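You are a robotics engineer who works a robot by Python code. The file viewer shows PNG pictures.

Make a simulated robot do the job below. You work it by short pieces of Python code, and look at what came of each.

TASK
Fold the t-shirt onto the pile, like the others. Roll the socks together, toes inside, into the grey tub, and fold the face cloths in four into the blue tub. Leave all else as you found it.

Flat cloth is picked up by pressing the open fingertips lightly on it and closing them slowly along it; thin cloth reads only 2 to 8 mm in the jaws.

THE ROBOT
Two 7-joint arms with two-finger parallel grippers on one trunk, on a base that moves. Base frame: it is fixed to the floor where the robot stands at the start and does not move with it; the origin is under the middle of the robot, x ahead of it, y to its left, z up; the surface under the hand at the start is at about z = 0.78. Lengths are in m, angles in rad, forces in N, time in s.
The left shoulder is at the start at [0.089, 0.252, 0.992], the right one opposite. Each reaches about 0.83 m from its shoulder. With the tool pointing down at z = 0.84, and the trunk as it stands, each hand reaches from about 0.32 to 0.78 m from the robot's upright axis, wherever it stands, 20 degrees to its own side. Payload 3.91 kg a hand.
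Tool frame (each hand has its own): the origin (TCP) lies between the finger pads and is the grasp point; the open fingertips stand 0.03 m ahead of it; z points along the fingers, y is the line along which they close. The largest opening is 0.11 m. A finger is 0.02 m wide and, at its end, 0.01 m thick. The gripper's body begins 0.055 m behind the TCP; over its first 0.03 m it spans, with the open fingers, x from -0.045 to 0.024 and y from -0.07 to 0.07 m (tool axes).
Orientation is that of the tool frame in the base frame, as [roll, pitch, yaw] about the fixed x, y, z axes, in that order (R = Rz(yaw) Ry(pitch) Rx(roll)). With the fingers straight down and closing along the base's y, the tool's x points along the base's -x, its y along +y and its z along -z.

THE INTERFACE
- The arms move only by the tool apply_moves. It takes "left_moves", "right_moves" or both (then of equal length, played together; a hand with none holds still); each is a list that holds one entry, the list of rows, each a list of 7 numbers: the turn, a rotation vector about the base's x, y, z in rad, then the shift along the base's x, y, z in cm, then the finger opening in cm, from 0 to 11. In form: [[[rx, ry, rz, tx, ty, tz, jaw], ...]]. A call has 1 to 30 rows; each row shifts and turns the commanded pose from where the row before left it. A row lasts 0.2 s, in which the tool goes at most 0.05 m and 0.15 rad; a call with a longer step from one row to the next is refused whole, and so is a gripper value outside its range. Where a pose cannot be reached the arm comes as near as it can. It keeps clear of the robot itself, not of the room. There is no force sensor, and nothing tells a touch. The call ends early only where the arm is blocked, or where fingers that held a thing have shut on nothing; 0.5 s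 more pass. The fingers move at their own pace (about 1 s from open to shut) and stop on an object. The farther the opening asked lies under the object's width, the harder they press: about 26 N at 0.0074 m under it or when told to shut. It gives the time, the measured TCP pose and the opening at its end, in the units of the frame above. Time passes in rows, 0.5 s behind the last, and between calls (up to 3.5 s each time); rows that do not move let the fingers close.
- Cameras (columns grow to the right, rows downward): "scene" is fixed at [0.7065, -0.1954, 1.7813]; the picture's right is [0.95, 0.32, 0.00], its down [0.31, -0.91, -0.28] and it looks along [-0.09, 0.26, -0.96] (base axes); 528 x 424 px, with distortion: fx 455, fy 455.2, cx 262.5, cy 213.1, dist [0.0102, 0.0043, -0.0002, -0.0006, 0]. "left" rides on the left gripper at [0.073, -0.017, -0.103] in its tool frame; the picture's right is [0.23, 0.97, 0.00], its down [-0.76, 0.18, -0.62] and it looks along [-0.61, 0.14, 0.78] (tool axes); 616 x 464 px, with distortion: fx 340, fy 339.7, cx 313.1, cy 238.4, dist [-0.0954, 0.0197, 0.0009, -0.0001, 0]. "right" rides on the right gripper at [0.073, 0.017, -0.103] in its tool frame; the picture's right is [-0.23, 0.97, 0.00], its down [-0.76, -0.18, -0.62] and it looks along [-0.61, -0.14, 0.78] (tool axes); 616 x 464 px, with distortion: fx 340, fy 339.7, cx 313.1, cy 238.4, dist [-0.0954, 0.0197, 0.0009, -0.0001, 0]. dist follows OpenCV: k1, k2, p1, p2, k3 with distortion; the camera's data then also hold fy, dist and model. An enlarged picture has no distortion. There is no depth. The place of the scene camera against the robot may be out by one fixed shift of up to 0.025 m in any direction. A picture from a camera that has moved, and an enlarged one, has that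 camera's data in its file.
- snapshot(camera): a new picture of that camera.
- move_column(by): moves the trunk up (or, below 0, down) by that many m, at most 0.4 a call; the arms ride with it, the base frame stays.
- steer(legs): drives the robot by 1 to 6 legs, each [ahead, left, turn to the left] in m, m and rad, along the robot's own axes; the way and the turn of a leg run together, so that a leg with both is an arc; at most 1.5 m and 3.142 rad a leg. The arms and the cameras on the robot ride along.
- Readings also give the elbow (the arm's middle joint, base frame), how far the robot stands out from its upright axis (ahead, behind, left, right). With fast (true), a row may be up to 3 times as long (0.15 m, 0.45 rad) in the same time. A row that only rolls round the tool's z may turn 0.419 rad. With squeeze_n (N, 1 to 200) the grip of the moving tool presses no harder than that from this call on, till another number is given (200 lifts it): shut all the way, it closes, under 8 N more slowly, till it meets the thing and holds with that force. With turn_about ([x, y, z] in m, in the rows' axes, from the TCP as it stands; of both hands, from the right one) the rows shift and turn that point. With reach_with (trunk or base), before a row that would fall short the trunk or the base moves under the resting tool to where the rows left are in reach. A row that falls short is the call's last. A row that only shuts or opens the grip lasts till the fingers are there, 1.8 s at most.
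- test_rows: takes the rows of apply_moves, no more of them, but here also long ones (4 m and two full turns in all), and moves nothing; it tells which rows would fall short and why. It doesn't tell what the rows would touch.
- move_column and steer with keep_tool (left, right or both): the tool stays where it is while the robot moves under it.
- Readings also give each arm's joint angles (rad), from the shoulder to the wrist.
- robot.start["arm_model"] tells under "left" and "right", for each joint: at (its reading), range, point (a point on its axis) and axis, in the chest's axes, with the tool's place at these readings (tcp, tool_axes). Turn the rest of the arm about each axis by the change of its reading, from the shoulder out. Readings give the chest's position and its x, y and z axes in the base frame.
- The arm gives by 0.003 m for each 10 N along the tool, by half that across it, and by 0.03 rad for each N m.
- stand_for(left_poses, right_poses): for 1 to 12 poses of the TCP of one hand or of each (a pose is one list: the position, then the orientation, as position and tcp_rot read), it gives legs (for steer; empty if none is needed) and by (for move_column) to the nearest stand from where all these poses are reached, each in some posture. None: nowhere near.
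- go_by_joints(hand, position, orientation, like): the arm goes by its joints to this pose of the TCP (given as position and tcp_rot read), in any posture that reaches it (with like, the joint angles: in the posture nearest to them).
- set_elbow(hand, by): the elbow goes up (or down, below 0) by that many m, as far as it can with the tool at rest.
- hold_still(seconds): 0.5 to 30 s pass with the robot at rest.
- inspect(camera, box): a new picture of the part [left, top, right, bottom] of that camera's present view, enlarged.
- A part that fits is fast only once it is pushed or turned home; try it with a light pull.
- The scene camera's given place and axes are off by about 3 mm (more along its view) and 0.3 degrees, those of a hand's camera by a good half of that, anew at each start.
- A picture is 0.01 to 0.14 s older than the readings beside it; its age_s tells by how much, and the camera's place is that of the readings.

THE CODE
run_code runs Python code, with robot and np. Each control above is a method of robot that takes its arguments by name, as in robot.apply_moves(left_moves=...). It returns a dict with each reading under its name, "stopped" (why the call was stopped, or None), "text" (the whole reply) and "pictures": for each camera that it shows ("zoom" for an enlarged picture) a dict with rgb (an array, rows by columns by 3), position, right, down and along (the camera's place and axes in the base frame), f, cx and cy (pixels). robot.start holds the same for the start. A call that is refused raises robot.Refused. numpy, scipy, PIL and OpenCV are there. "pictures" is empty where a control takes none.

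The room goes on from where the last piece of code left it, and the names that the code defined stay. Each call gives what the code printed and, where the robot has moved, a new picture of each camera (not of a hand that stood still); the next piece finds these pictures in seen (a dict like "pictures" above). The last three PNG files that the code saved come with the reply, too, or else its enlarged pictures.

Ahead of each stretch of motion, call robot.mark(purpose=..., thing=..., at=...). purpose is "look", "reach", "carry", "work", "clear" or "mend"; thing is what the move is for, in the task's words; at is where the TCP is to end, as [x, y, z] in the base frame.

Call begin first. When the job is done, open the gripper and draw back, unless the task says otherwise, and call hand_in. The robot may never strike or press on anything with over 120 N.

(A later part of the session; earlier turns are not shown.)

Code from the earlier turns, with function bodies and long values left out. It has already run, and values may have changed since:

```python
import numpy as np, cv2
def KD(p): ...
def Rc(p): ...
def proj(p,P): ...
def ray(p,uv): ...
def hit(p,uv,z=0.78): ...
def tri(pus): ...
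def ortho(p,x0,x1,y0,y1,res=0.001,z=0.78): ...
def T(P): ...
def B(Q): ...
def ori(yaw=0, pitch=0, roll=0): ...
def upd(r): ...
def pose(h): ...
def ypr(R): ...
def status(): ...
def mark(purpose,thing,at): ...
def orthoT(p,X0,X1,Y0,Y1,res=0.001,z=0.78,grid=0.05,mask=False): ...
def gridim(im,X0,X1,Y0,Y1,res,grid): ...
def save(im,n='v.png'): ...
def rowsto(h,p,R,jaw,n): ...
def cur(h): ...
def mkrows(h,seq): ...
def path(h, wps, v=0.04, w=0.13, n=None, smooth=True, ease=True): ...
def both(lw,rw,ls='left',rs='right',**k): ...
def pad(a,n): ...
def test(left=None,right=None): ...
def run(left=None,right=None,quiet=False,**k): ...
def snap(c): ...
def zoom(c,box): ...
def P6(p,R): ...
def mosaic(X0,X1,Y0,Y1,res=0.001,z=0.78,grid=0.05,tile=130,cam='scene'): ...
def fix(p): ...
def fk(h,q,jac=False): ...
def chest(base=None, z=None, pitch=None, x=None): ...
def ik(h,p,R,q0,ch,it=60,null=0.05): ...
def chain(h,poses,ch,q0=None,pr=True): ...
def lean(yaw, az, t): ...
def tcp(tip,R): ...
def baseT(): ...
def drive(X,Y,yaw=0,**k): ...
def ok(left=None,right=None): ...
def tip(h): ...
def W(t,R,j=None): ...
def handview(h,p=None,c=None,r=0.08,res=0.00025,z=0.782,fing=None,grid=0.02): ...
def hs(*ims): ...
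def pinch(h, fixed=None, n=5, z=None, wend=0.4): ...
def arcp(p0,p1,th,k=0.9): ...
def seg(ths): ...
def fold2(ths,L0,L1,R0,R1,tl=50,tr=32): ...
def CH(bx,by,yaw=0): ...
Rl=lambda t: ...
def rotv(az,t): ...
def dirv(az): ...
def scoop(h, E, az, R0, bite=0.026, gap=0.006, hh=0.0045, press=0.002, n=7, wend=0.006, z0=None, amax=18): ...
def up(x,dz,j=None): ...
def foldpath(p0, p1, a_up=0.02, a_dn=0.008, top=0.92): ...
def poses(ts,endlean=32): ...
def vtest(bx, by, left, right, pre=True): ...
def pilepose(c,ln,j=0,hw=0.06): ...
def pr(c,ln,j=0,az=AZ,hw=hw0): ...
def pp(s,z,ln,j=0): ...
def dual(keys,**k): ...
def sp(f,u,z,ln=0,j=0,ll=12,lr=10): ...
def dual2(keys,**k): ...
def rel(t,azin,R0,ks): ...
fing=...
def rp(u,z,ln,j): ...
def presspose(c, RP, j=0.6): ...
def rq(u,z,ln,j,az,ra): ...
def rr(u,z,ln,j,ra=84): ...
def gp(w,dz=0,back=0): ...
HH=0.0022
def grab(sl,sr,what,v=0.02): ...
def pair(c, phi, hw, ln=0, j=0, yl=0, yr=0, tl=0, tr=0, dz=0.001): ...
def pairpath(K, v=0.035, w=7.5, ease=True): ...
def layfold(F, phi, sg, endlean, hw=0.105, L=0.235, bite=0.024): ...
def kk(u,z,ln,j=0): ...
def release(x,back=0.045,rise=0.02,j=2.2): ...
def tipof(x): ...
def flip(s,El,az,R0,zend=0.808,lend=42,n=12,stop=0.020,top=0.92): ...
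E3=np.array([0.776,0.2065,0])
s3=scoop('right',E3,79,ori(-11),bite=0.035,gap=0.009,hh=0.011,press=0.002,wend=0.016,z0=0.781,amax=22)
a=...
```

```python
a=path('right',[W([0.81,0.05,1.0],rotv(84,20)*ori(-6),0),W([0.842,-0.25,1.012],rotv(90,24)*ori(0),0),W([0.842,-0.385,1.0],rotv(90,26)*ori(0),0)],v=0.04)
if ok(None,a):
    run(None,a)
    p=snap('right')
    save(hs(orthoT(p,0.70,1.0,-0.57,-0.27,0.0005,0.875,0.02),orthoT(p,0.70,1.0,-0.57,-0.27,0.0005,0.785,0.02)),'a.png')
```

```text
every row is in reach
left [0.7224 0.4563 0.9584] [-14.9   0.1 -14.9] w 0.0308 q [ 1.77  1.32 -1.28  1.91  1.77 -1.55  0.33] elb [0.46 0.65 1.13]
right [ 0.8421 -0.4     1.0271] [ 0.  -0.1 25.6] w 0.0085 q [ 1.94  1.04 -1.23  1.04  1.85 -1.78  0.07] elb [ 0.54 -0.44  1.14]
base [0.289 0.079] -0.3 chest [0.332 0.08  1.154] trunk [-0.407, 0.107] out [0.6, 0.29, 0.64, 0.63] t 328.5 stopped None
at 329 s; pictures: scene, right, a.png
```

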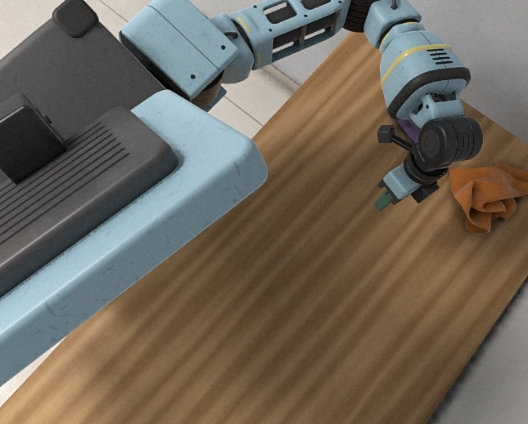

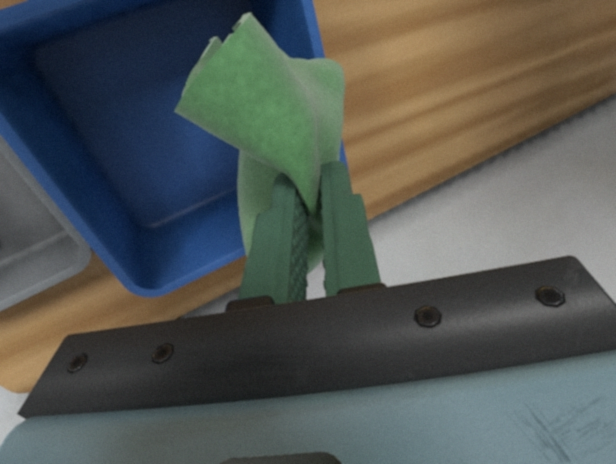

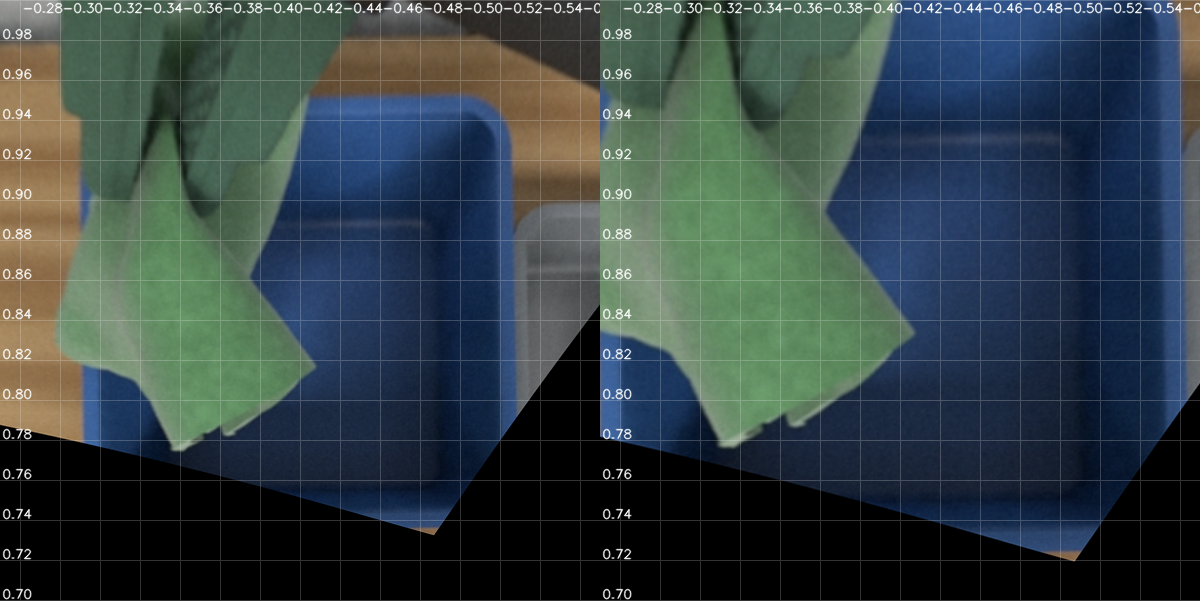

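```python
def tubw(y,z,ln,j=0,x=0.843): return W([x,y,z],rotv(90,ln)*ori(0),j)
a=path('right',[tubw(-0.383,0.935,32),tubw(-0.388,0.895,34),tubw(-0.42,0.862,31)],v=0.02)
if ok(None,a):
    run(None,a)
```

```text
every row is in reach
left [0.7224 0.4561 0.9586] [-14.9   0.2 -14.8] w 0.0308 q [ 1.77  1.32 -1.28  1.91  1.77 -1.55  0.33] elb [0.46 0.65 1.12]
right [ 0.842  -0.4374  0.8877] [-0.1 -0.2 31.1] w 0.0085 q [ 1.7   0.96 -1.24  0.73  1.93 -1.62 -0.27] elb [ 0.56 -0.43  1.08]
base [0.289 0.079] -0.3 chest [0.333 0.08  1.152] trunk [-0.407, 0.107] out [0.6, 0.29, 0.64, 0.68] t 334.1 stopped None
at 334 s; pictures: scene, right
```

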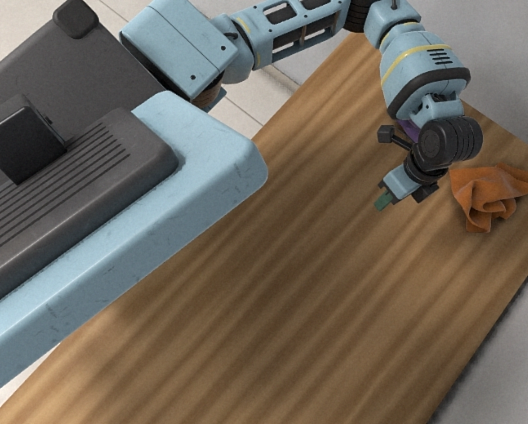

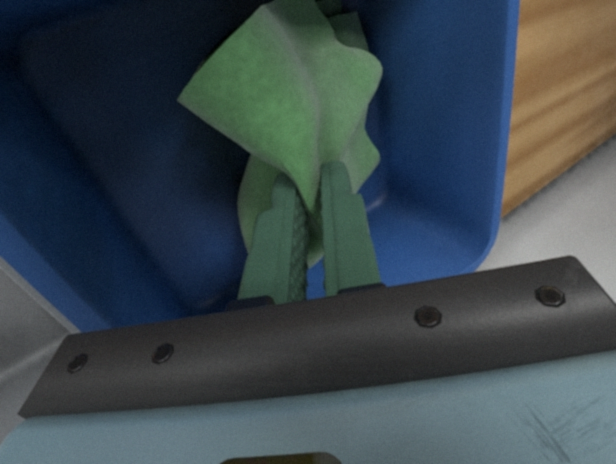

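```python
a=path('right',[tubw(-0.444,0.836,23),tubw(-0.457,0.812,9)],v=0.015)
if ok(None,a):
    run(None,a)
    p=snap('right');save(orthoT(p,0.72,0.96,-0.54,-0.30,0.0004,0.795,0.02),'a.png')
```

```text
every row is in reach
left [0.7223 0.4561 0.9585] [-14.9   0.2 -14.9] w 0.0308 q [ 1.77  1.32 -1.28  1.91  1.77 -1.55  0.33] elb [0.46 0.65 1.12]
right [ 0.8426 -0.464   0.8422] [-0.   0.2  9. ] w 0.0083 q [ 1.69  1.   -1.35  0.93  1.62 -1.42 -0.11] elb [ 0.54 -0.44  1.08]
base [0.289 0.079] -0.3 chest [0.333 0.08  1.152] trunk [-0.407, 0.107] out [0.6, 0.29, 0.64, 0.63] t 335.8 stopped None
at 336 s; pictures: scene, right, a.png
```

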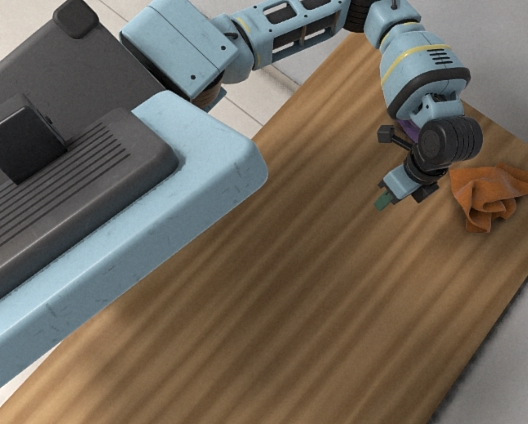

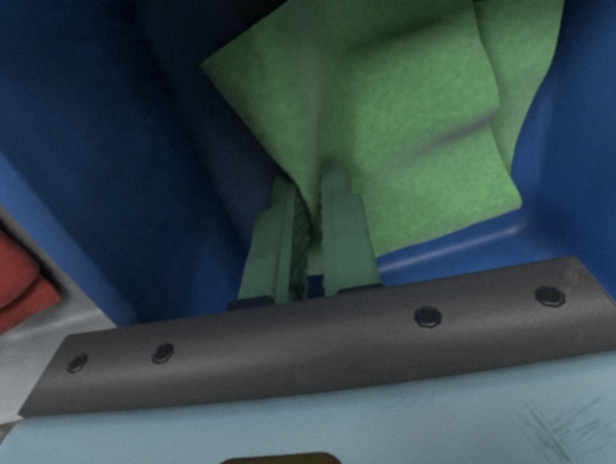

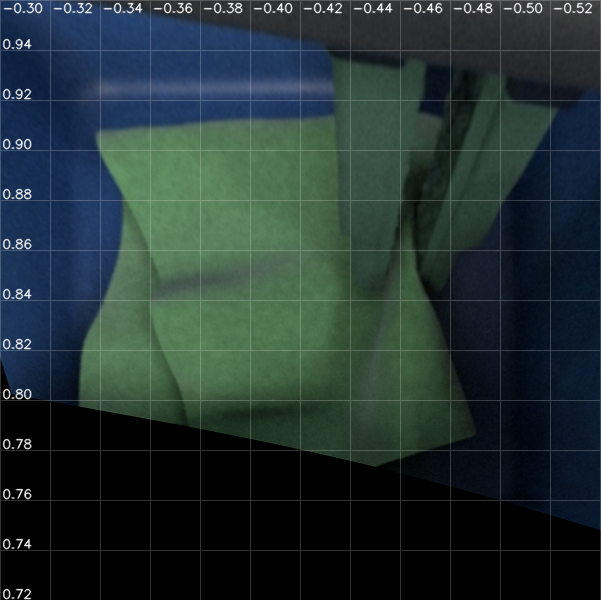

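```python
x=cur('right')
a=[up(x,0.001,1.8),up(x,0.002,2.8),up(x,0.002,2.8)]
a+=path(a[-1],[tubw(-0.458,0.85,6,2.8),tubw(-0.43,0.95,0,3.0,x=0.85)],v=0.025)
if ok(None,a):
    mark('clear','face cloth (green)',a[-1][0]);run(None,a)
    p=snap('right');save(orthoT(p,0.72,0.96,-0.54,-0.30,0.0004,0.795,0.02),'a.png')
```

```text
every row is in reach
left [0.7224 0.4562 0.9585] [-14.9   0.2 -14.9] w 0.0308 q [ 1.77  1.32 -1.28  1.91  1.77 -1.55  0.33] elb [0.46 0.65 1.12]
right [ 0.8493 -0.4318  0.9799] [-0.  -0.1 -0.1] w 0.0282 q [ 1.95  1.03 -1.36  1.19  1.48 -1.69  0.14] elb [ 0.54 -0.44  1.14]
base [0.289 0.079] -0.3 chest [0.333 0.08  1.153] trunk [-0.407, 0.107] out [0.61, 0.29, 0.64, 0.59] t 338.8 stopped None
at 339 s; pictures: scene, right, a.png
```

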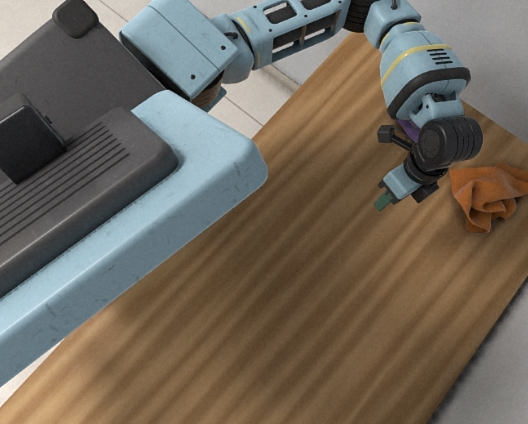

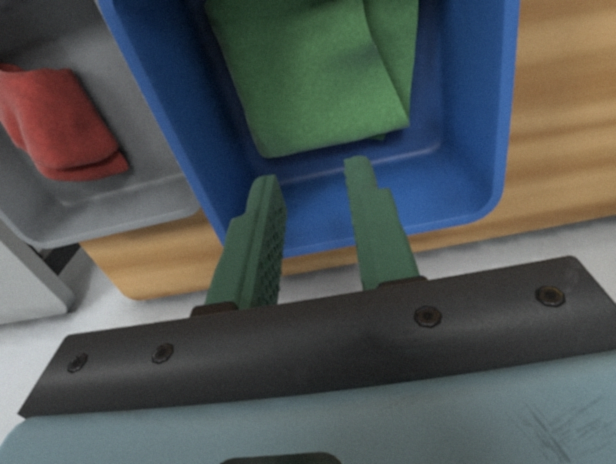

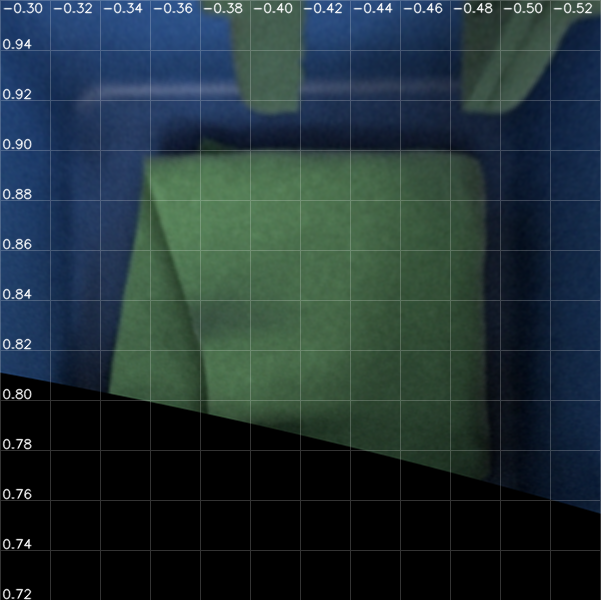

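```python
a=path('right',[W([0.785,-0.40,0.955],ori(0),3.0)],v=0.03)
if ok(None,a):
    mark('clear','face cloth (green)',a[-1][0]);run(None,a)
    p=snap('right');q=zoom('right',[130,20,450,260]);save(hs(orthoT(q,0.72,0.96,-0.54,-0.30,0.0004,0.795,0.02)),'a.png');save(q['rgb'],'b.png')
```

```text
every row is in reach
left [0.7224 0.4562 0.9585] [-14.9   0.1 -14.9] w 0.0308 q [ 1.77  1.32 -1.28  1.91  1.77 -1.55  0.33] elb [0.46 0.65 1.12]
right [ 0.7856 -0.4015  0.9854] [-0.  -0.1 -0.1] w 0.0282 q [ 1.95  1.22 -1.37  1.58  1.54 -1.7   0.34] elb [ 0.49 -0.48  1.14]
base [0.289 0.079] -0.3 chest [0.333 0.08  1.153] trunk [-0.407, 0.107] out [0.55, 0.29, 0.64, 0.62] t 340.7 stopped None
at 341 s; pictures: scene, right, a.png, b.png
```

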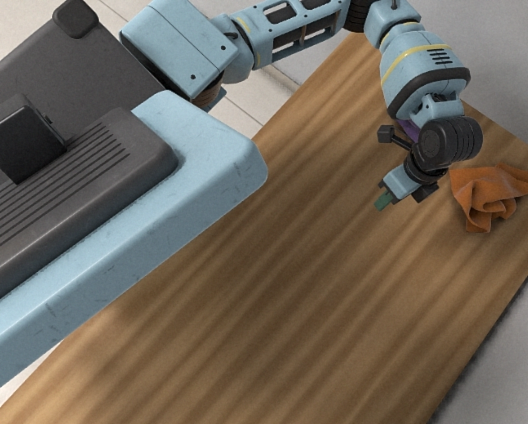

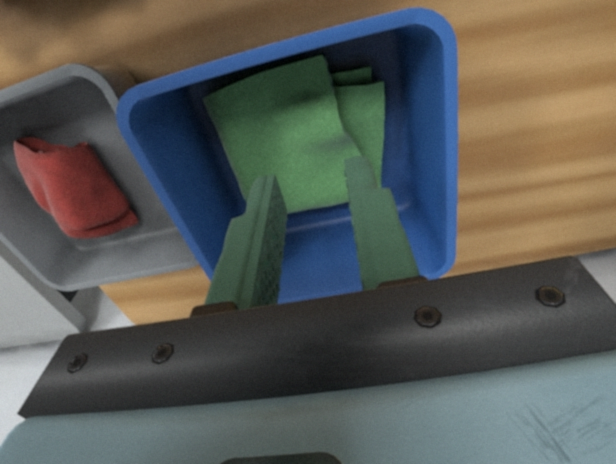

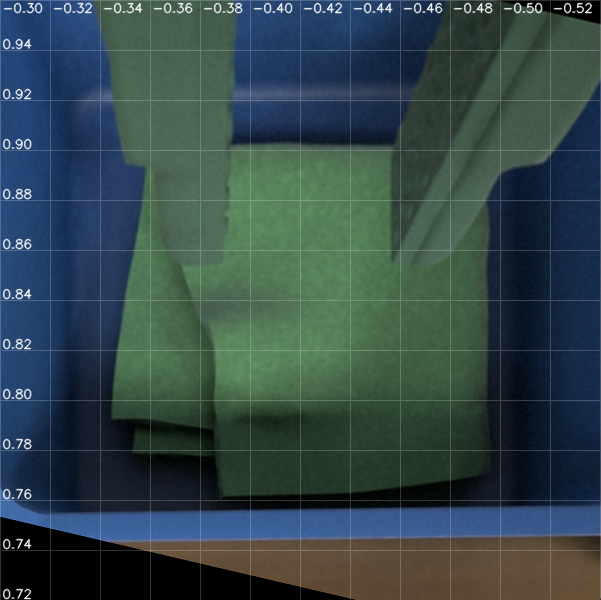

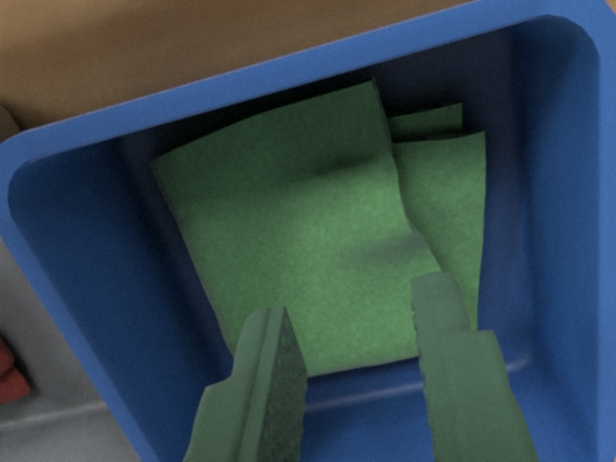

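```python
p=snap('right');P0,R0_=pose('right')
def toolhit(p,uv,zt):
    o=R0_.inv().apply(T(p['position'])-P0);d=R0_.inv().apply(T(ray(p,uv)));t=(zt-o[2])/d[:,2];return o+d*t[:,None]
print(toolhit(p,[[67,335],[570,257],[20,414]],-0.055).round(4))
print(T(p['position']))
q=zoom('right',[290,35,410,125]);save(q['rgb'],'a.png')
for z in(0.785,0.79,0.80): print(z,T(hit(p,[[324,56],[371,67],[384,82],[204,99]],z)).round(4).tolist())
print(T(hit(p,[[330,30],[333,41],[457,120],[445,120],[150,190],[165,185]],0.875)).round(4))
```

```text
[[ 0.018  -0.0606 -0.055 ]
 [ 0.018   0.0578 -0.055 ]
 [-0.021  -0.115  -0.055 ]]
[ 0.71344875 -0.38453438  1.0895    ]
0.785 [[0.7647, -0.3882, 0.785], [0.7817, -0.3519, 0.785], [0.7961, -0.3427, 0.785], [0.7739, -0.4982, 0.785]]
0.79 [[0.7639, -0.3882, 0.79], [0.7805, -0.3524, 0.79], [0.7947, -0.3433, 0.79], [0.7729, -0.4963, 0.79]]
0.8 [[0.7622, -0.3881, 0.8], [0.7783, -0.3535, 0.8], [0.792, -0.3447, 0.8], [0.7709, -0.4926, 0.8]]
[[ 0.737  -0.381   0.875 ]
 [ 0.7429 -0.3805  0.875 ]
 [ 0.8048 -0.3112  0.875 ]
 [ 0.8032 -0.319   0.875 ]
 [ 0.8071 -0.531   0.875 ]
 [ 0.806  -0.5178  0.875 ]]
at 341 s; pictures: a.png
```

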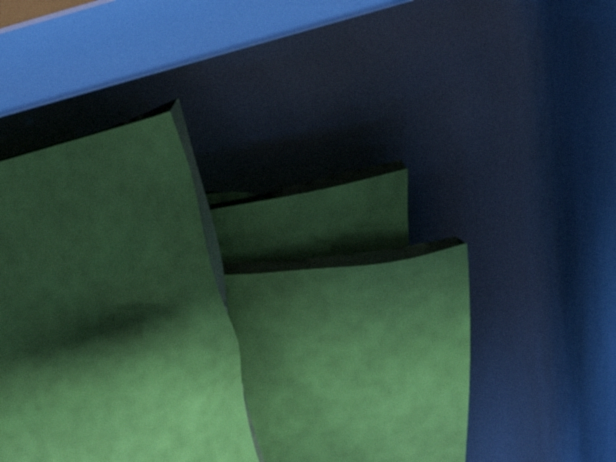

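```python
sc=scoop('right',[0.768,-0.388,0],-90,ori(0,-6),bite=0.022,gap=0.008,hh=HH,press=0.002,z0=0.786)
a=path('right',[up(sc[0],0.07),up(sc[0],0.03)],v=0.03)
if ok(None,a):
    mark('mend','face cloth (green)',sc[0][0]);run(None,a)
    save(handview('right',c=[0.785,-0.39],r=0.05,res=0.00015,z=0.79,fing=fing(sc[0])),'a.png')
```

```text
every row is in reach
left [0.7223 0.4561 0.9585] [-14.9   0.1 -14.9] w 0.0308 q [ 1.77  1.32 -1.28  1.91  1.77 -1.55  0.33] elb [0.46 0.65 1.12]
right [ 0.7715 -0.3953  0.8448] [-0.3 -6.1 -3.5] w 0.0282 q [ 1.73  1.16 -1.51  1.53  1.44 -1.48  0.38] elb [ 0.5  -0.47  1.1 ]
base [0.289 0.079] -0.3 chest [0.333 0.08  1.153] trunk [-0.407, 0.107] out [0.56, 0.29, 0.64, 0.61] t 342.3 stopped None
at 342 s; pictures: scene, right, a.png
```

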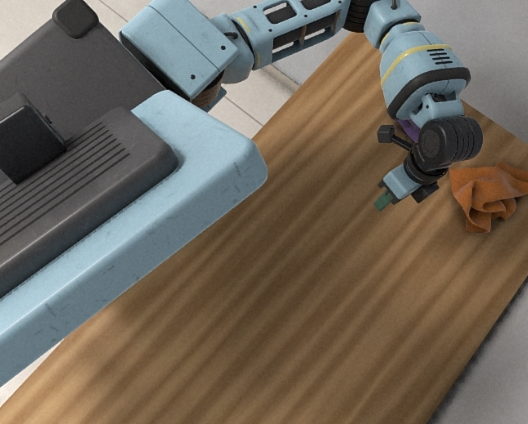

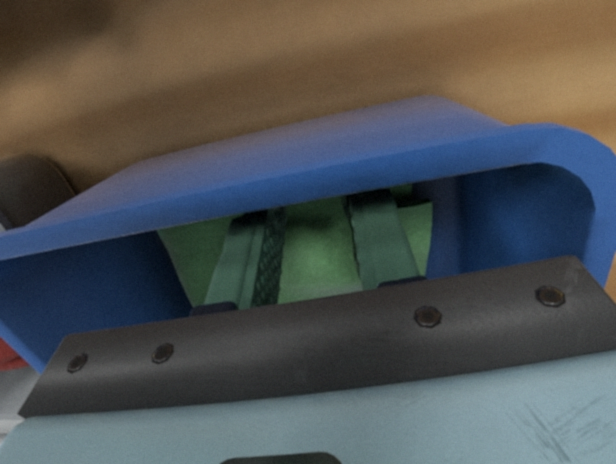

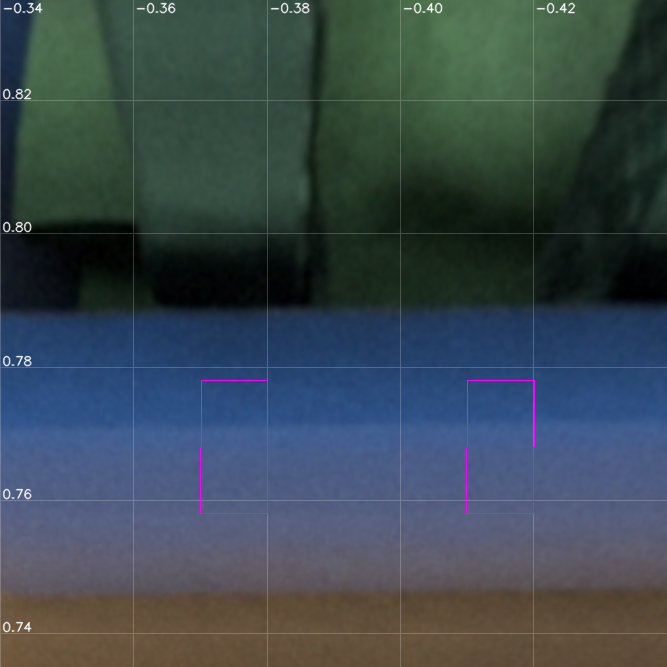

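```python
sc=scoop('right',[0.769,-0.388,0],-90,ori(0,-6),bite=0.022,gap=0.008,hh=HH,press=0.002,z0=0.786)
a=path('right',[up(sc[0],0.012),sc[0]],v=0.015)+[sc[0]]+sc[1:]+[sc[-1]]
run(None,a);print(tip('right'),pose('right')[0]-sc[-1][0])
```

```text
right off by [ 0.0012 -0.0003  0.0048] 0.009
left [0.7216 0.4567 0.9586] [-14.9   0.2 -14.9] w 0.0308 q [ 1.77  1.32 -1.28  1.91  1.77 -1.55  0.33] elb [0.46 0.65 1.12]
right [ 0.7733 -0.4026  0.82  ] [-0.9 -5.5 -9.3] w 0.0068 q [ 1.69  1.13 -1.53  1.52  1.33 -1.46  0.43] elb [ 0.51 -0.46  1.09]
base [0.289 0.079] -0.3 chest [0.332 0.081 1.153] trunk [-0.407, 0.107] out [0.56, 0.29, 0.64, 0.6] t 349.8 stopped None
[ 0.77043792 -0.40746034  0.79053198] [ 0.00121349 -0.00029908  0.00480645]
at 350 s; pictures: scene, right
```

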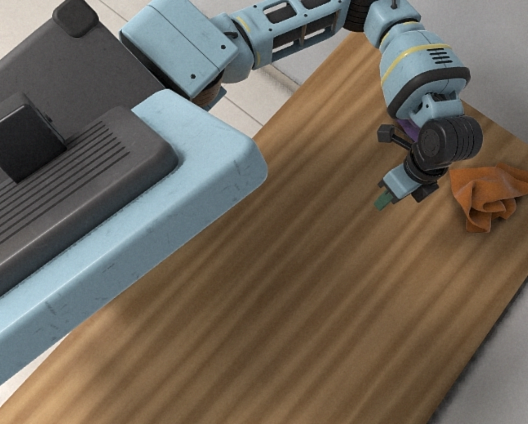

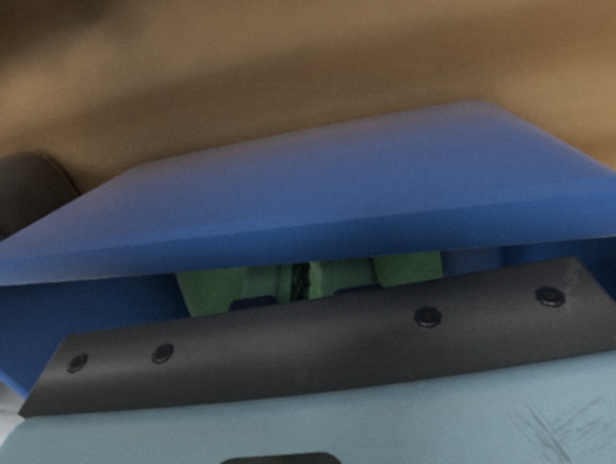

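```python
a=path('right',[W([0.772,-0.402,0.812],rotv(-90,9)*ori(0,-11),0),W([0.780,-0.388,0.822],rotv(-90,9)*ori(0,-18),0)],v=0.012)
if ok(None,a):
    run(None,a);save(zoom('right',[170,40,470,270])['rgb'],'a.png')
```

```text
every row is in reach
left [0.7223 0.4559 0.9586] [-14.9   0.2 -14.9] w 0.0308 q [ 1.77  1.32 -1.28  1.91  1.77 -1.55  0.33] elb [0.46 0.65 1.12]
right [ 0.7893 -0.3854  0.8505] [ -2.7 -17.8  -9.3] w 0.0051 q [ 1.8   0.97 -1.56  1.31  1.46 -1.71  0.37] elb [ 0.56 -0.43  1.1 ]
base [0.289 0.079] -0.3 chest [0.333 0.08  1.152] trunk [-0.407, 0.107] out [0.62, 0.29, 0.64, 0.57] t 351.4 stopped None
at 351 s; pictures: scene, right, a.png
```

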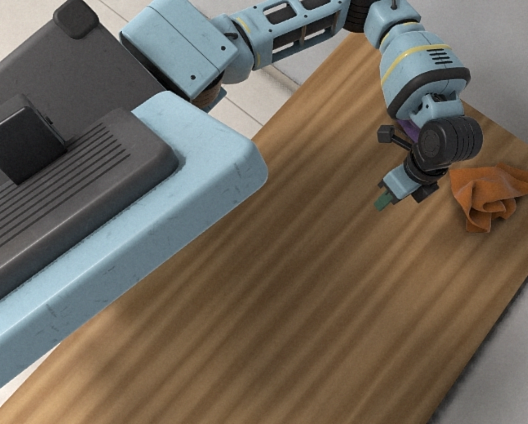

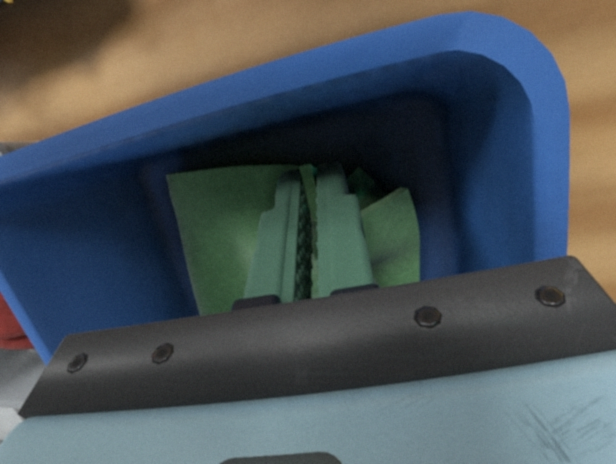

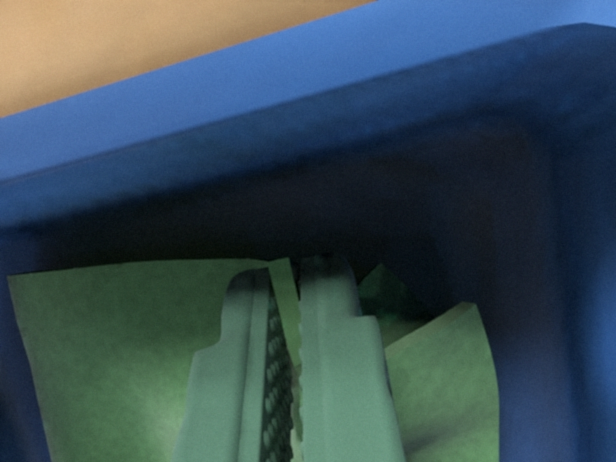

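```python
q=zoom('right',[150,100,470,340]);print(T(q['position']),tip('right'))
im=orthoT(q,0.74,0.88,-0.52,-0.32,0.00025,0.795,0.02)
save(np.clip((im/255.)**0.6*255,0,255).astype(np.uint8),'a.png')
q=zoom('right',[280,140,430,250]);save(np.clip((q['rgb']/255.)**0.55*255,0,255).astype(np.uint8),'b.png')
```

```text
[ 0.75226057 -0.350123    0.9679    ] [ 0.78005026 -0.38979809  0.82231585]
at 352 s; pictures: a.png, b.png
```

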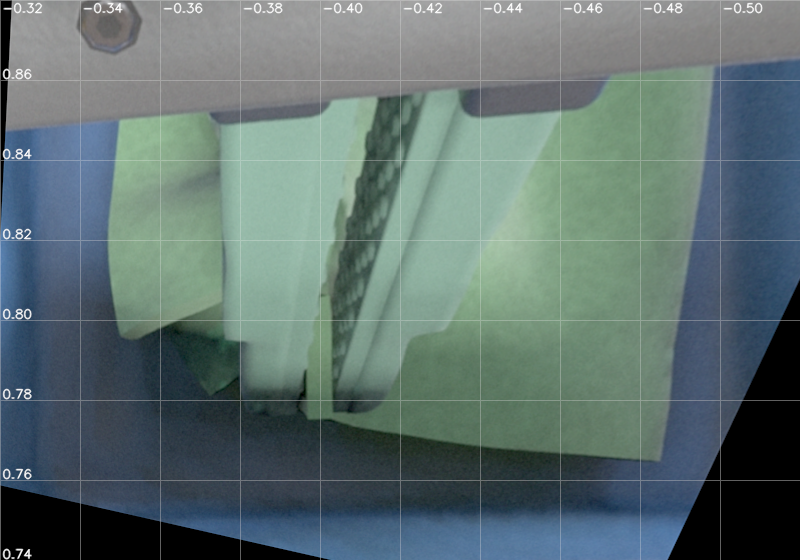

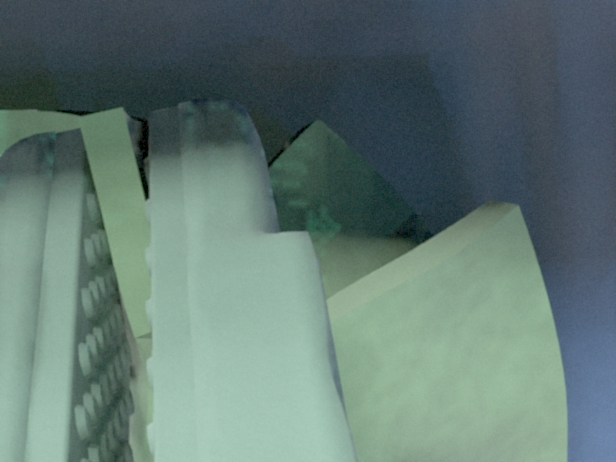

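```python
e=W([0.783,-0.371,0.816],rotv(-90,11)*ori(0,-14),0)
a=path('right',[e],n=3)
b=[up(e,0.001,1.3),up(e,0.002,1.8),up(e,0.002,1.8)]
b+=path(b[-1],[W([0.785,-0.364,0.85],rotv(-90,9)*ori(0,-10),2.0),W([0.775,-0.37,0.955],ori(0),3.0)],v=0.025)
if ok(None,a+b):
    run(None,a,quiet=True);mark('clear','face cloth (green)',b[-1][0]);run(None,b)
    q=zoom('right',[110,40,430,280]);save(hs(orthoT(q,0.72,0.96,-0.54,-0.30,0.0004,0.795,0.02)),'a.png');save(q['rgb'],'b.png')
```

```text
every row is in reach
left [0.7222 0.456  0.9582] [-14.9   0.1 -14.9] w 0.0308 q [ 1.77  1.32 -1.28  1.91  1.77 -1.55  0.33] elb [0.46 0.65 1.12]
right [ 0.7747 -0.3709  0.9859] [-0.1  0.1 -0.1] w 0.0298 q [ 1.96  1.23 -1.39  1.69  1.56 -1.69  0.45] elb [ 0.49 -0.48  1.14]
base [0.289 0.079] -0.3 chest [0.333 0.08  1.152] trunk [-0.407, 0.107] out [0.54, 0.29, 0.64, 0.62] t 355.0 stopped None
at 355 s; pictures: scene, right, a.png, b.png
```

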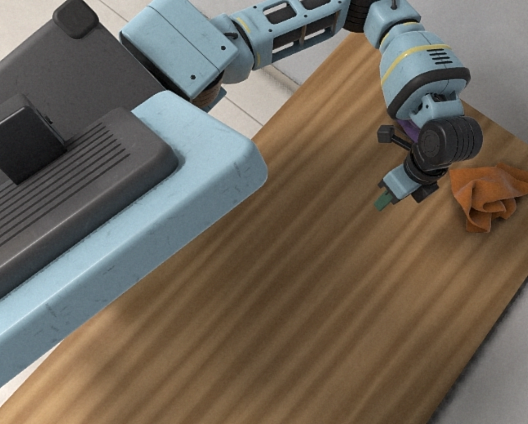

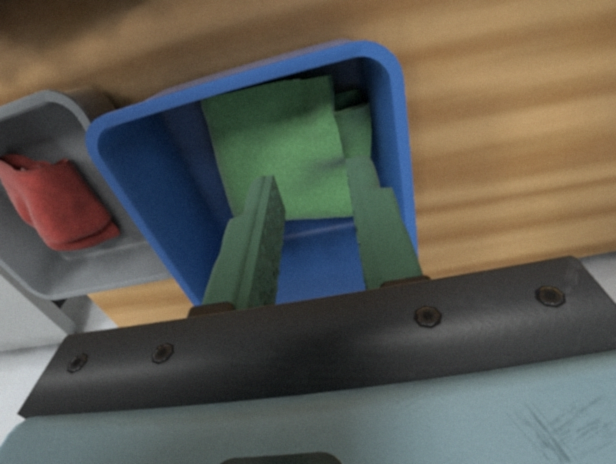

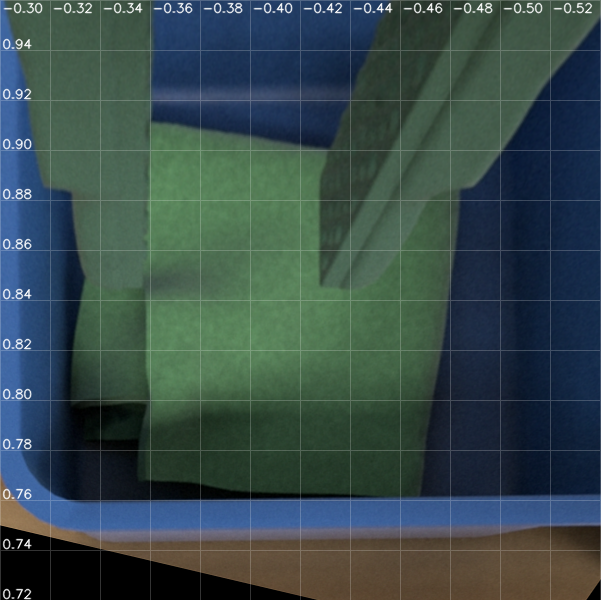

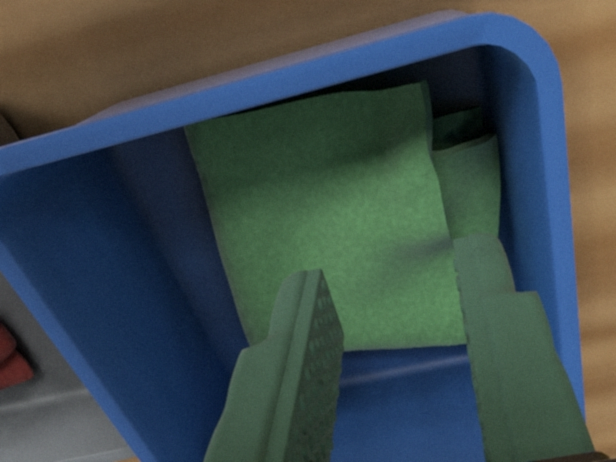

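```python
def gam(im,g=0.75): return np.clip((im/255.)**g*255,0,255).astype(np.uint8)
save(gam(mosaic(0.75,1.02,0.53,0.85,0.0003,z=0.79,grid=0.02,tile=80)),'a.png')
save(gam(zoom('scene',[430,150,528,240])['rgb']),'b.png')
save(gam(zoom('left',[440,170,616,380])['rgb']),'c.png')
```

```text
at 355 s; pictures: a.png, b.png, c.png
```

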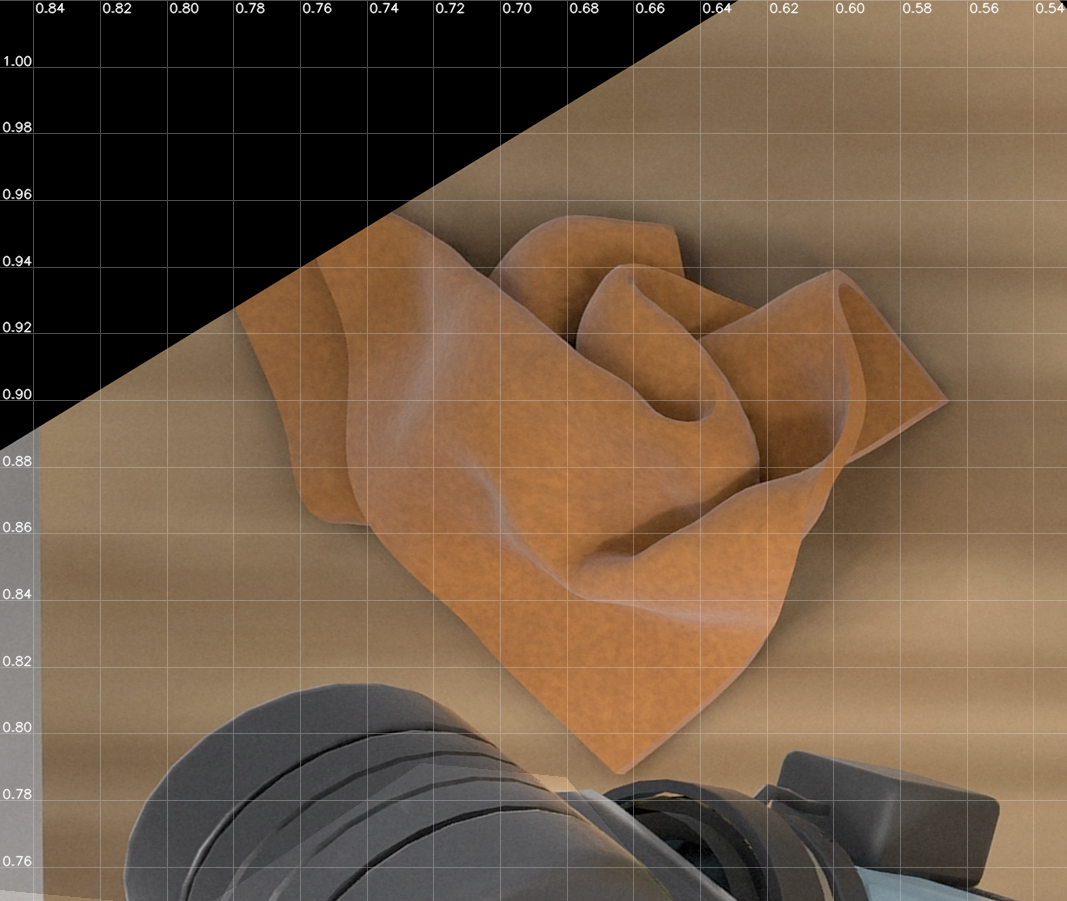

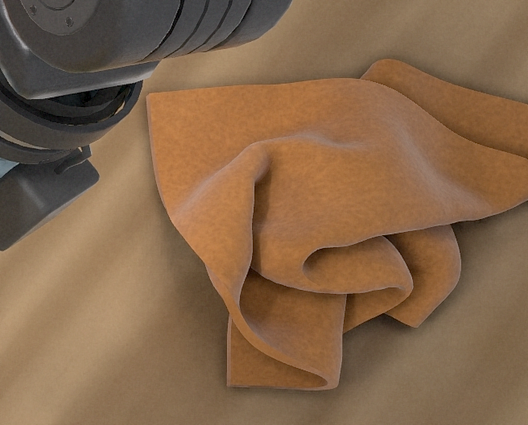

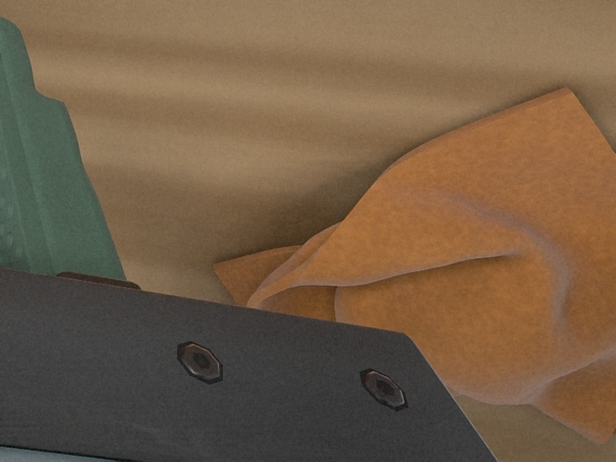

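```python
Pc=np.array([0.788,0.6655,0])
sP=scoop('left',Pc,2,ori(-88),bite=0.030,gap=0.007,hh=HH,press=0.0025)
ch=CH(0.289,0.26,0)
chain('left',[up(sP[0],0.05),sP[0],sP[-1],W([0.84,0.66,0.95],ori(-88)),W([0.78,0.52,1.1],rotv(-90,10)*ori(-90)),W([0.72,0.34,1.13],rotv(-90,10)*ori(-90)),W([0.72,0.38,1.06],rotv(-90,30)*ori(-90)),W([0.85,0.38,0.9],rotv(-90,30)*ori(-90)),W([0.73,0.37,0.805],rotv(-45,42)*ori(-135))],ch)
print()
chain('right',[W([0.74,-0.05,0.95],rotv(90,20)*ori(45)),W([0.72,0.1,0.95],rotv(90,50)*ori(90)),W([0.72,0.18,0.94],rotv(90,70)*ori(90)),W([0.72,0.27,0.92],rotv(90,70)*ori(90)),W([0.72,0.2,1.0],rotv(90,35)*ori(90)),W([0.72,0.16,1.06],rotv(90,0)*ori(90))],ch)
chain('right',[W([0.74,-0.05,0.95],rotv(90,20)*ori(45)),W([0.72,0.1,0.95],rotv(60,50)*ori(60)),W([0.72,0.27,0.92],rotv(60,70)*ori(60))],ch)
```

```text
l [0.8  0.67 0.86] [-88.  -0.   3.] q [ 1.74  1.12 -1.46  1.67  1.4  -1.39 -0.98] err 0.000 margin 0.62 j6 elb [0.51 0.8  1.1 ]
l [0.8  0.67 0.81] [-88.  -0.   3.] q [ 1.62  1.09 -1.45  1.62  1.34 -1.3  -0.99] err 0.000 margin 0.71 j6 elb [0.52 0.79 1.08]
l [0.81 0.67 0.81] [-88.  -0.   9.] q [ 1.57  1.11 -1.39  1.65  1.26 -1.23 -0.96] err 0.000 margin 0.78 j6 elb [0.51 0.8  1.07]
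l [0.84 0.66 0.98] [-88.  -0.   0.] q [ 2.13  1.   -1.65  1.49  1.63 -1.59 -1.05] err 0.000 margin 0.42 j6 elb [0.55 0.78 1.16]
l [0.78 0.53 1.13] [-90.  10.  -0.] q [ 2.41  0.91 -1.57  1.71  1.97 -1.7  -0.71] err 0.000 margin 0.30 j6 elb [0.56 0.76 1.23]
l [0.72 0.35 1.16] [-90.  10.  -0.] q [ 2.43  0.55 -1.44  1.81  2.03 -1.64 -0.23] err 0.000 margin 0.37 j6 elb [0.63 0.66 1.26]
l [0.72 0.4  1.09] [-90.  30.  -0.] q [ 2.05  0.88 -1.26  2.05  1.93 -1.37 -0.37] err 0.000 margin 0.47 j4 elb [0.58 0.75 1.16]
l [0.85 0.4  0.93] [-90.  30.  -0.] q [ 1.75  0.67 -1.32  1.53  1.72 -1.26 -0.79] err 0.000 margin 0.75 j6 elb [0.62 0.7  1.08]
l [0.72 0.38 0.83] [-135.   -0.   42.] q [ 1.32  0.94 -1.41  2.26  0.55 -0.9  -0.88] err 0.000 margin 0.25 j4 elb [0.52 0.76 1.  ]

r [ 0.74 -0.06  0.98] [43. 14. 14.] q [ 1.89  1.24 -1.37  1.94  1.83 -1.43 -0.1 ] err 0.000 margin 0.57 j4 elb [ 0.49 -0.3   1.13]
r [0.72 0.08 0.97] [90. 50.  0.] q [ 1.47  1.13 -1.07  2.06  1.99 -1.03 -0.86] err 0.000 margin 0.45 j4 elb [ 0.5  -0.28  1.07]
r [0.72 0.15 0.95] [90. 70.  0.] q [ 1.02  0.86 -0.71  2.02  1.94 -0.94 -0.96] err 0.000 margin 0.50 j4 elb [ 0.49 -0.23  0.96]
r [0.72 0.24 0.93] [90. 70.  0.] q [ 1.06  0.62 -0.82  1.98  1.66 -0.89 -0.79] err 0.000 margin 0.53 j4 elb [ 0.53 -0.17  0.92]
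r [0.72 0.18 1.02] [90. 35.  0.] q [ 1.77  0.75 -1.14  2.08  1.69 -1.29 -0.29] err 0.000 margin 0.44 j4 elb [ 0.61 -0.2   1.09]
r [0.72 0.16 1.09] [90. -0.  0.] q [ 2.41  0.53 -1.6   1.9   1.93 -1.62 -0.2 ] err 0.000 margin 0.39 j6 elb [ 0.63 -0.13  1.26]
r [ 0.74 -0.06  0.98] [43. 14. 14.] q [ 1.89  1.24 -1.37  1.94  1.83 -1.43 -0.1 ] err 0.000 margin 0.57 j4 elb [ 0.49 -0.3   1.13]
r [0.71 0.08 0.97] [60. 50.  0.] q [ 1.6   1.28 -1.3   2.38  1.35 -0.69  0.05] err 0.000 margin 0.13 j4 elb [ 0.46 -0.3   1.1 ]
r [0.71 0.25 0.93] [60. 70.  0.] q [ 1.21  0.78 -1.23  2.3   0.4  -0.61  0.6 ] err 0.000 margin 0.21 j4 elb [ 0.53 -0.2   0.96]
at 355 s; pictures: none, as the robot has not moved
```

```python
mark('reach','face cloth (orange)',sP[0][0])
drive(0.289,0.26)
a=path('left',[up(sP[0],0.05)],v=0.04,w=0.14)
if ok(a):
    run(a)
    save(gam(handview('left',c=[0.81,0.665],r=0.07,res=0.0002,z=0.785,fing=fing(sP[0]))),'a.png')
```

```text
base [ 0.29   0.263 -0.153]
every row is in reach
left [0.798  0.666  0.8605] [-88.   -0.1   2.5] w 0.0367 q [ 1.68  1.11 -1.38  1.67  1.38 -1.42 -0.98] elb [0.52 0.8  1.09]
right [ 0.7768 -0.1864  0.9853] [ 0.3 -0.  -0.2] w 0.0298 q [ 1.96  1.23 -1.39  1.69  1.56 -1.69  0.45] elb [ 0.49 -0.29  1.14]
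base [0.29  0.263] -0.2 chest [0.332 0.262 1.152] trunk [-0.407, 0.108] out [0.56, 0.29, 0.61, 0.62] t 360.5 stopped None
at 361 s; pictures: scene, right, left, a.png
```

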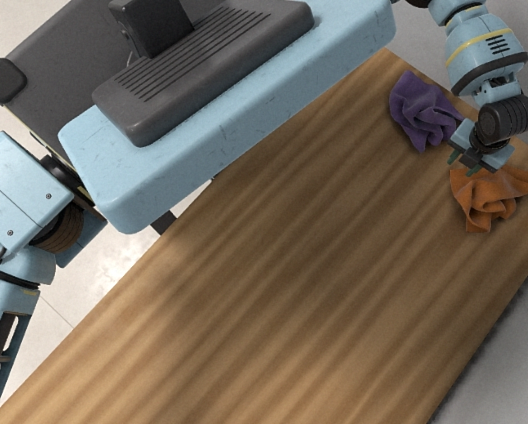

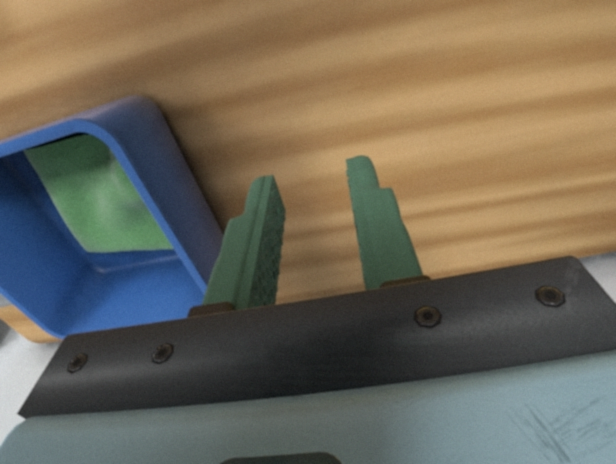

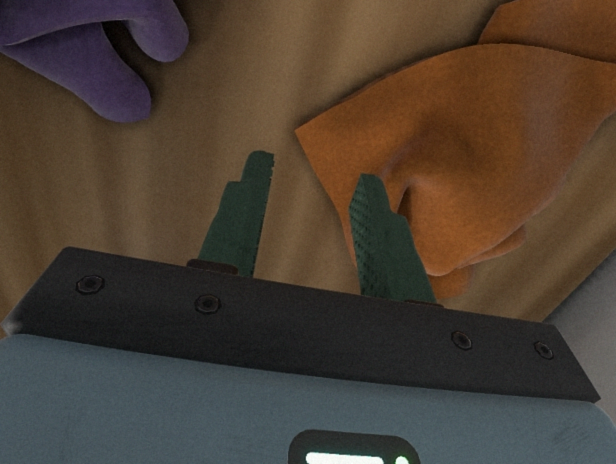

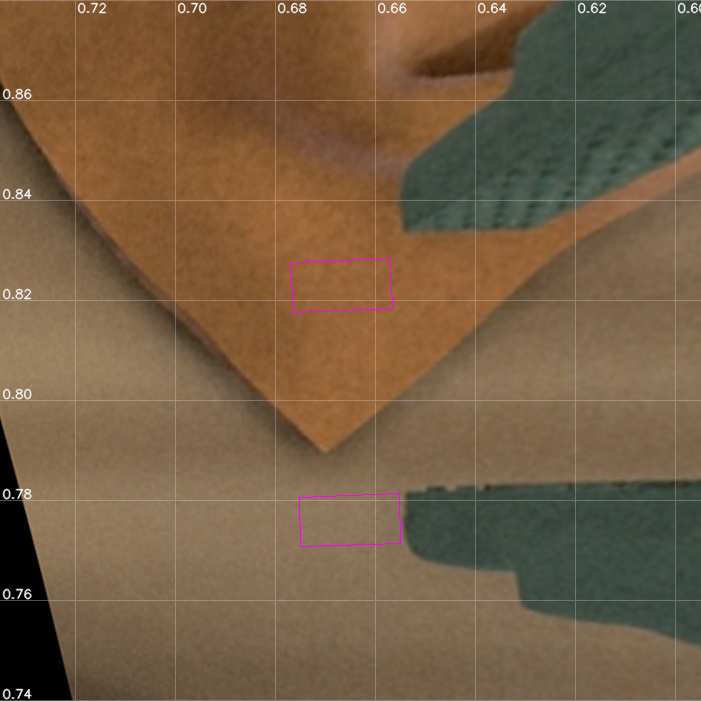

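```python
sP=scoop('left',[0.789,0.670,0],2,ori(-88),bite=0.029,gap=0.008,hh=HH,press=0.0025)
grab(sP,None,'face cloth (orange)')
```

```text
left off by [-0.0006  0.0002  0.0039] 0.003
left [0.8097 0.6709 0.8148] [-88.1  -0.1   9.1] w 0.0056 q [ 1.57  1.11 -1.38  1.65  1.26 -1.23 -0.97] elb [0.51 0.8  1.07]
right [ 0.7764 -0.1866  0.9852] [ 0.3  0.1 -0.2] w 0.0298 q [ 1.96  1.23 -1.39  1.69  1.56 -1.69  0.45] elb [ 0.49 -0.29  1.14]
base [0.29  0.263] -0.2 chest [0.331 0.262 1.153] trunk [-0.407, 0.108] out [0.57, 0.29, 0.6, 0.62] t 368.1 stopped None
left press 0.0039 tip [0.8144 0.6711 0.7852] w 0.0056
at 368 s; pictures: scene, left, a.png
```

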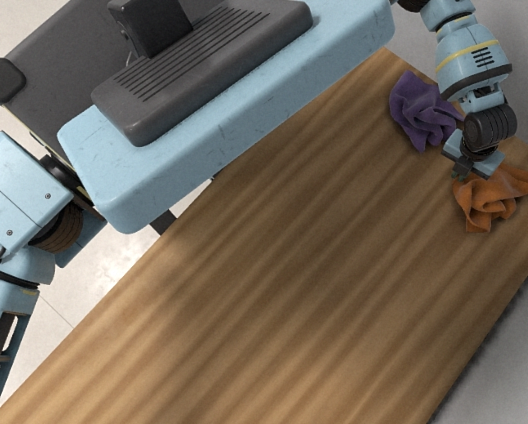

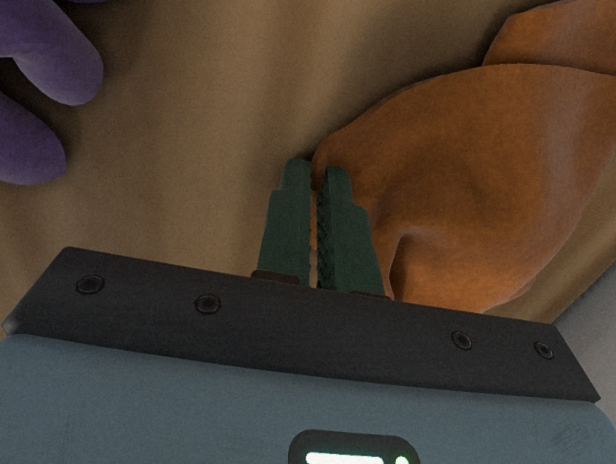

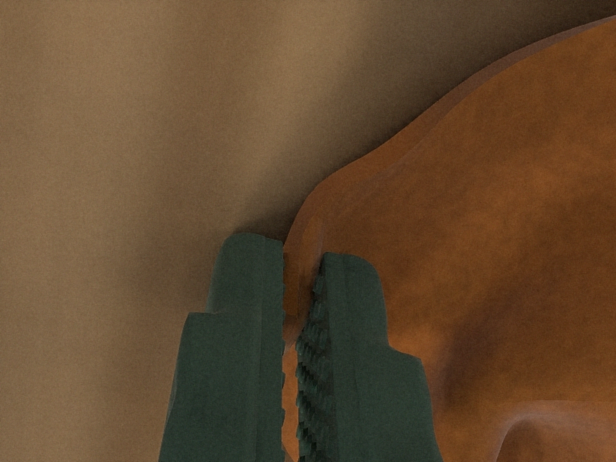

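```python
HP=np.array([0.73,0.36,1.128])
lw=[W([0.825,0.668,0.86],rotv(2,4)*ori(-88),0),W([0.83,0.63,0.99],rotv(-90,4)*ori(-90),0),W([0.79,0.50,1.10],rotv(-90,8)*ori(-90),0),W(HP,rotv(-90,6)*ori(-90),0)]
rw=[W([0.75,-0.06,0.955],rotv(90,25)*ori(45),4.0),W([0.73,0.08,0.945],rotv(90,62)*ori(90),4.5)]
a,b=both(lw,rw,v=0.034)
if ok(a,b):
    mark('carry','face cloth (orange)',a[-1][0]);run(a,b)
```

```text
every row is in reach
left [0.7299 0.3629 1.1573] [-90.1   6.1  -0.2] w 0.0053 q [ 2.32  0.53 -1.32  1.78  1.95 -1.79 -0.23] elb [0.64 0.66 1.24]
right [0.7294 0.0541 0.9594] [89.7 62.1  0.2] w 0.0457 q [ 1.46  1.21 -1.18  1.95  2.34 -0.92 -1.26] elb [ 0.48 -0.29  1.08]
base [0.29  0.263] -0.2 chest [0.332 0.262 1.153] trunk [-0.407, 0.108] out [0.5, 0.29, 0.46, 0.63] t 372.9 stopped None
at 373 s; pictures: scene, right, left
```

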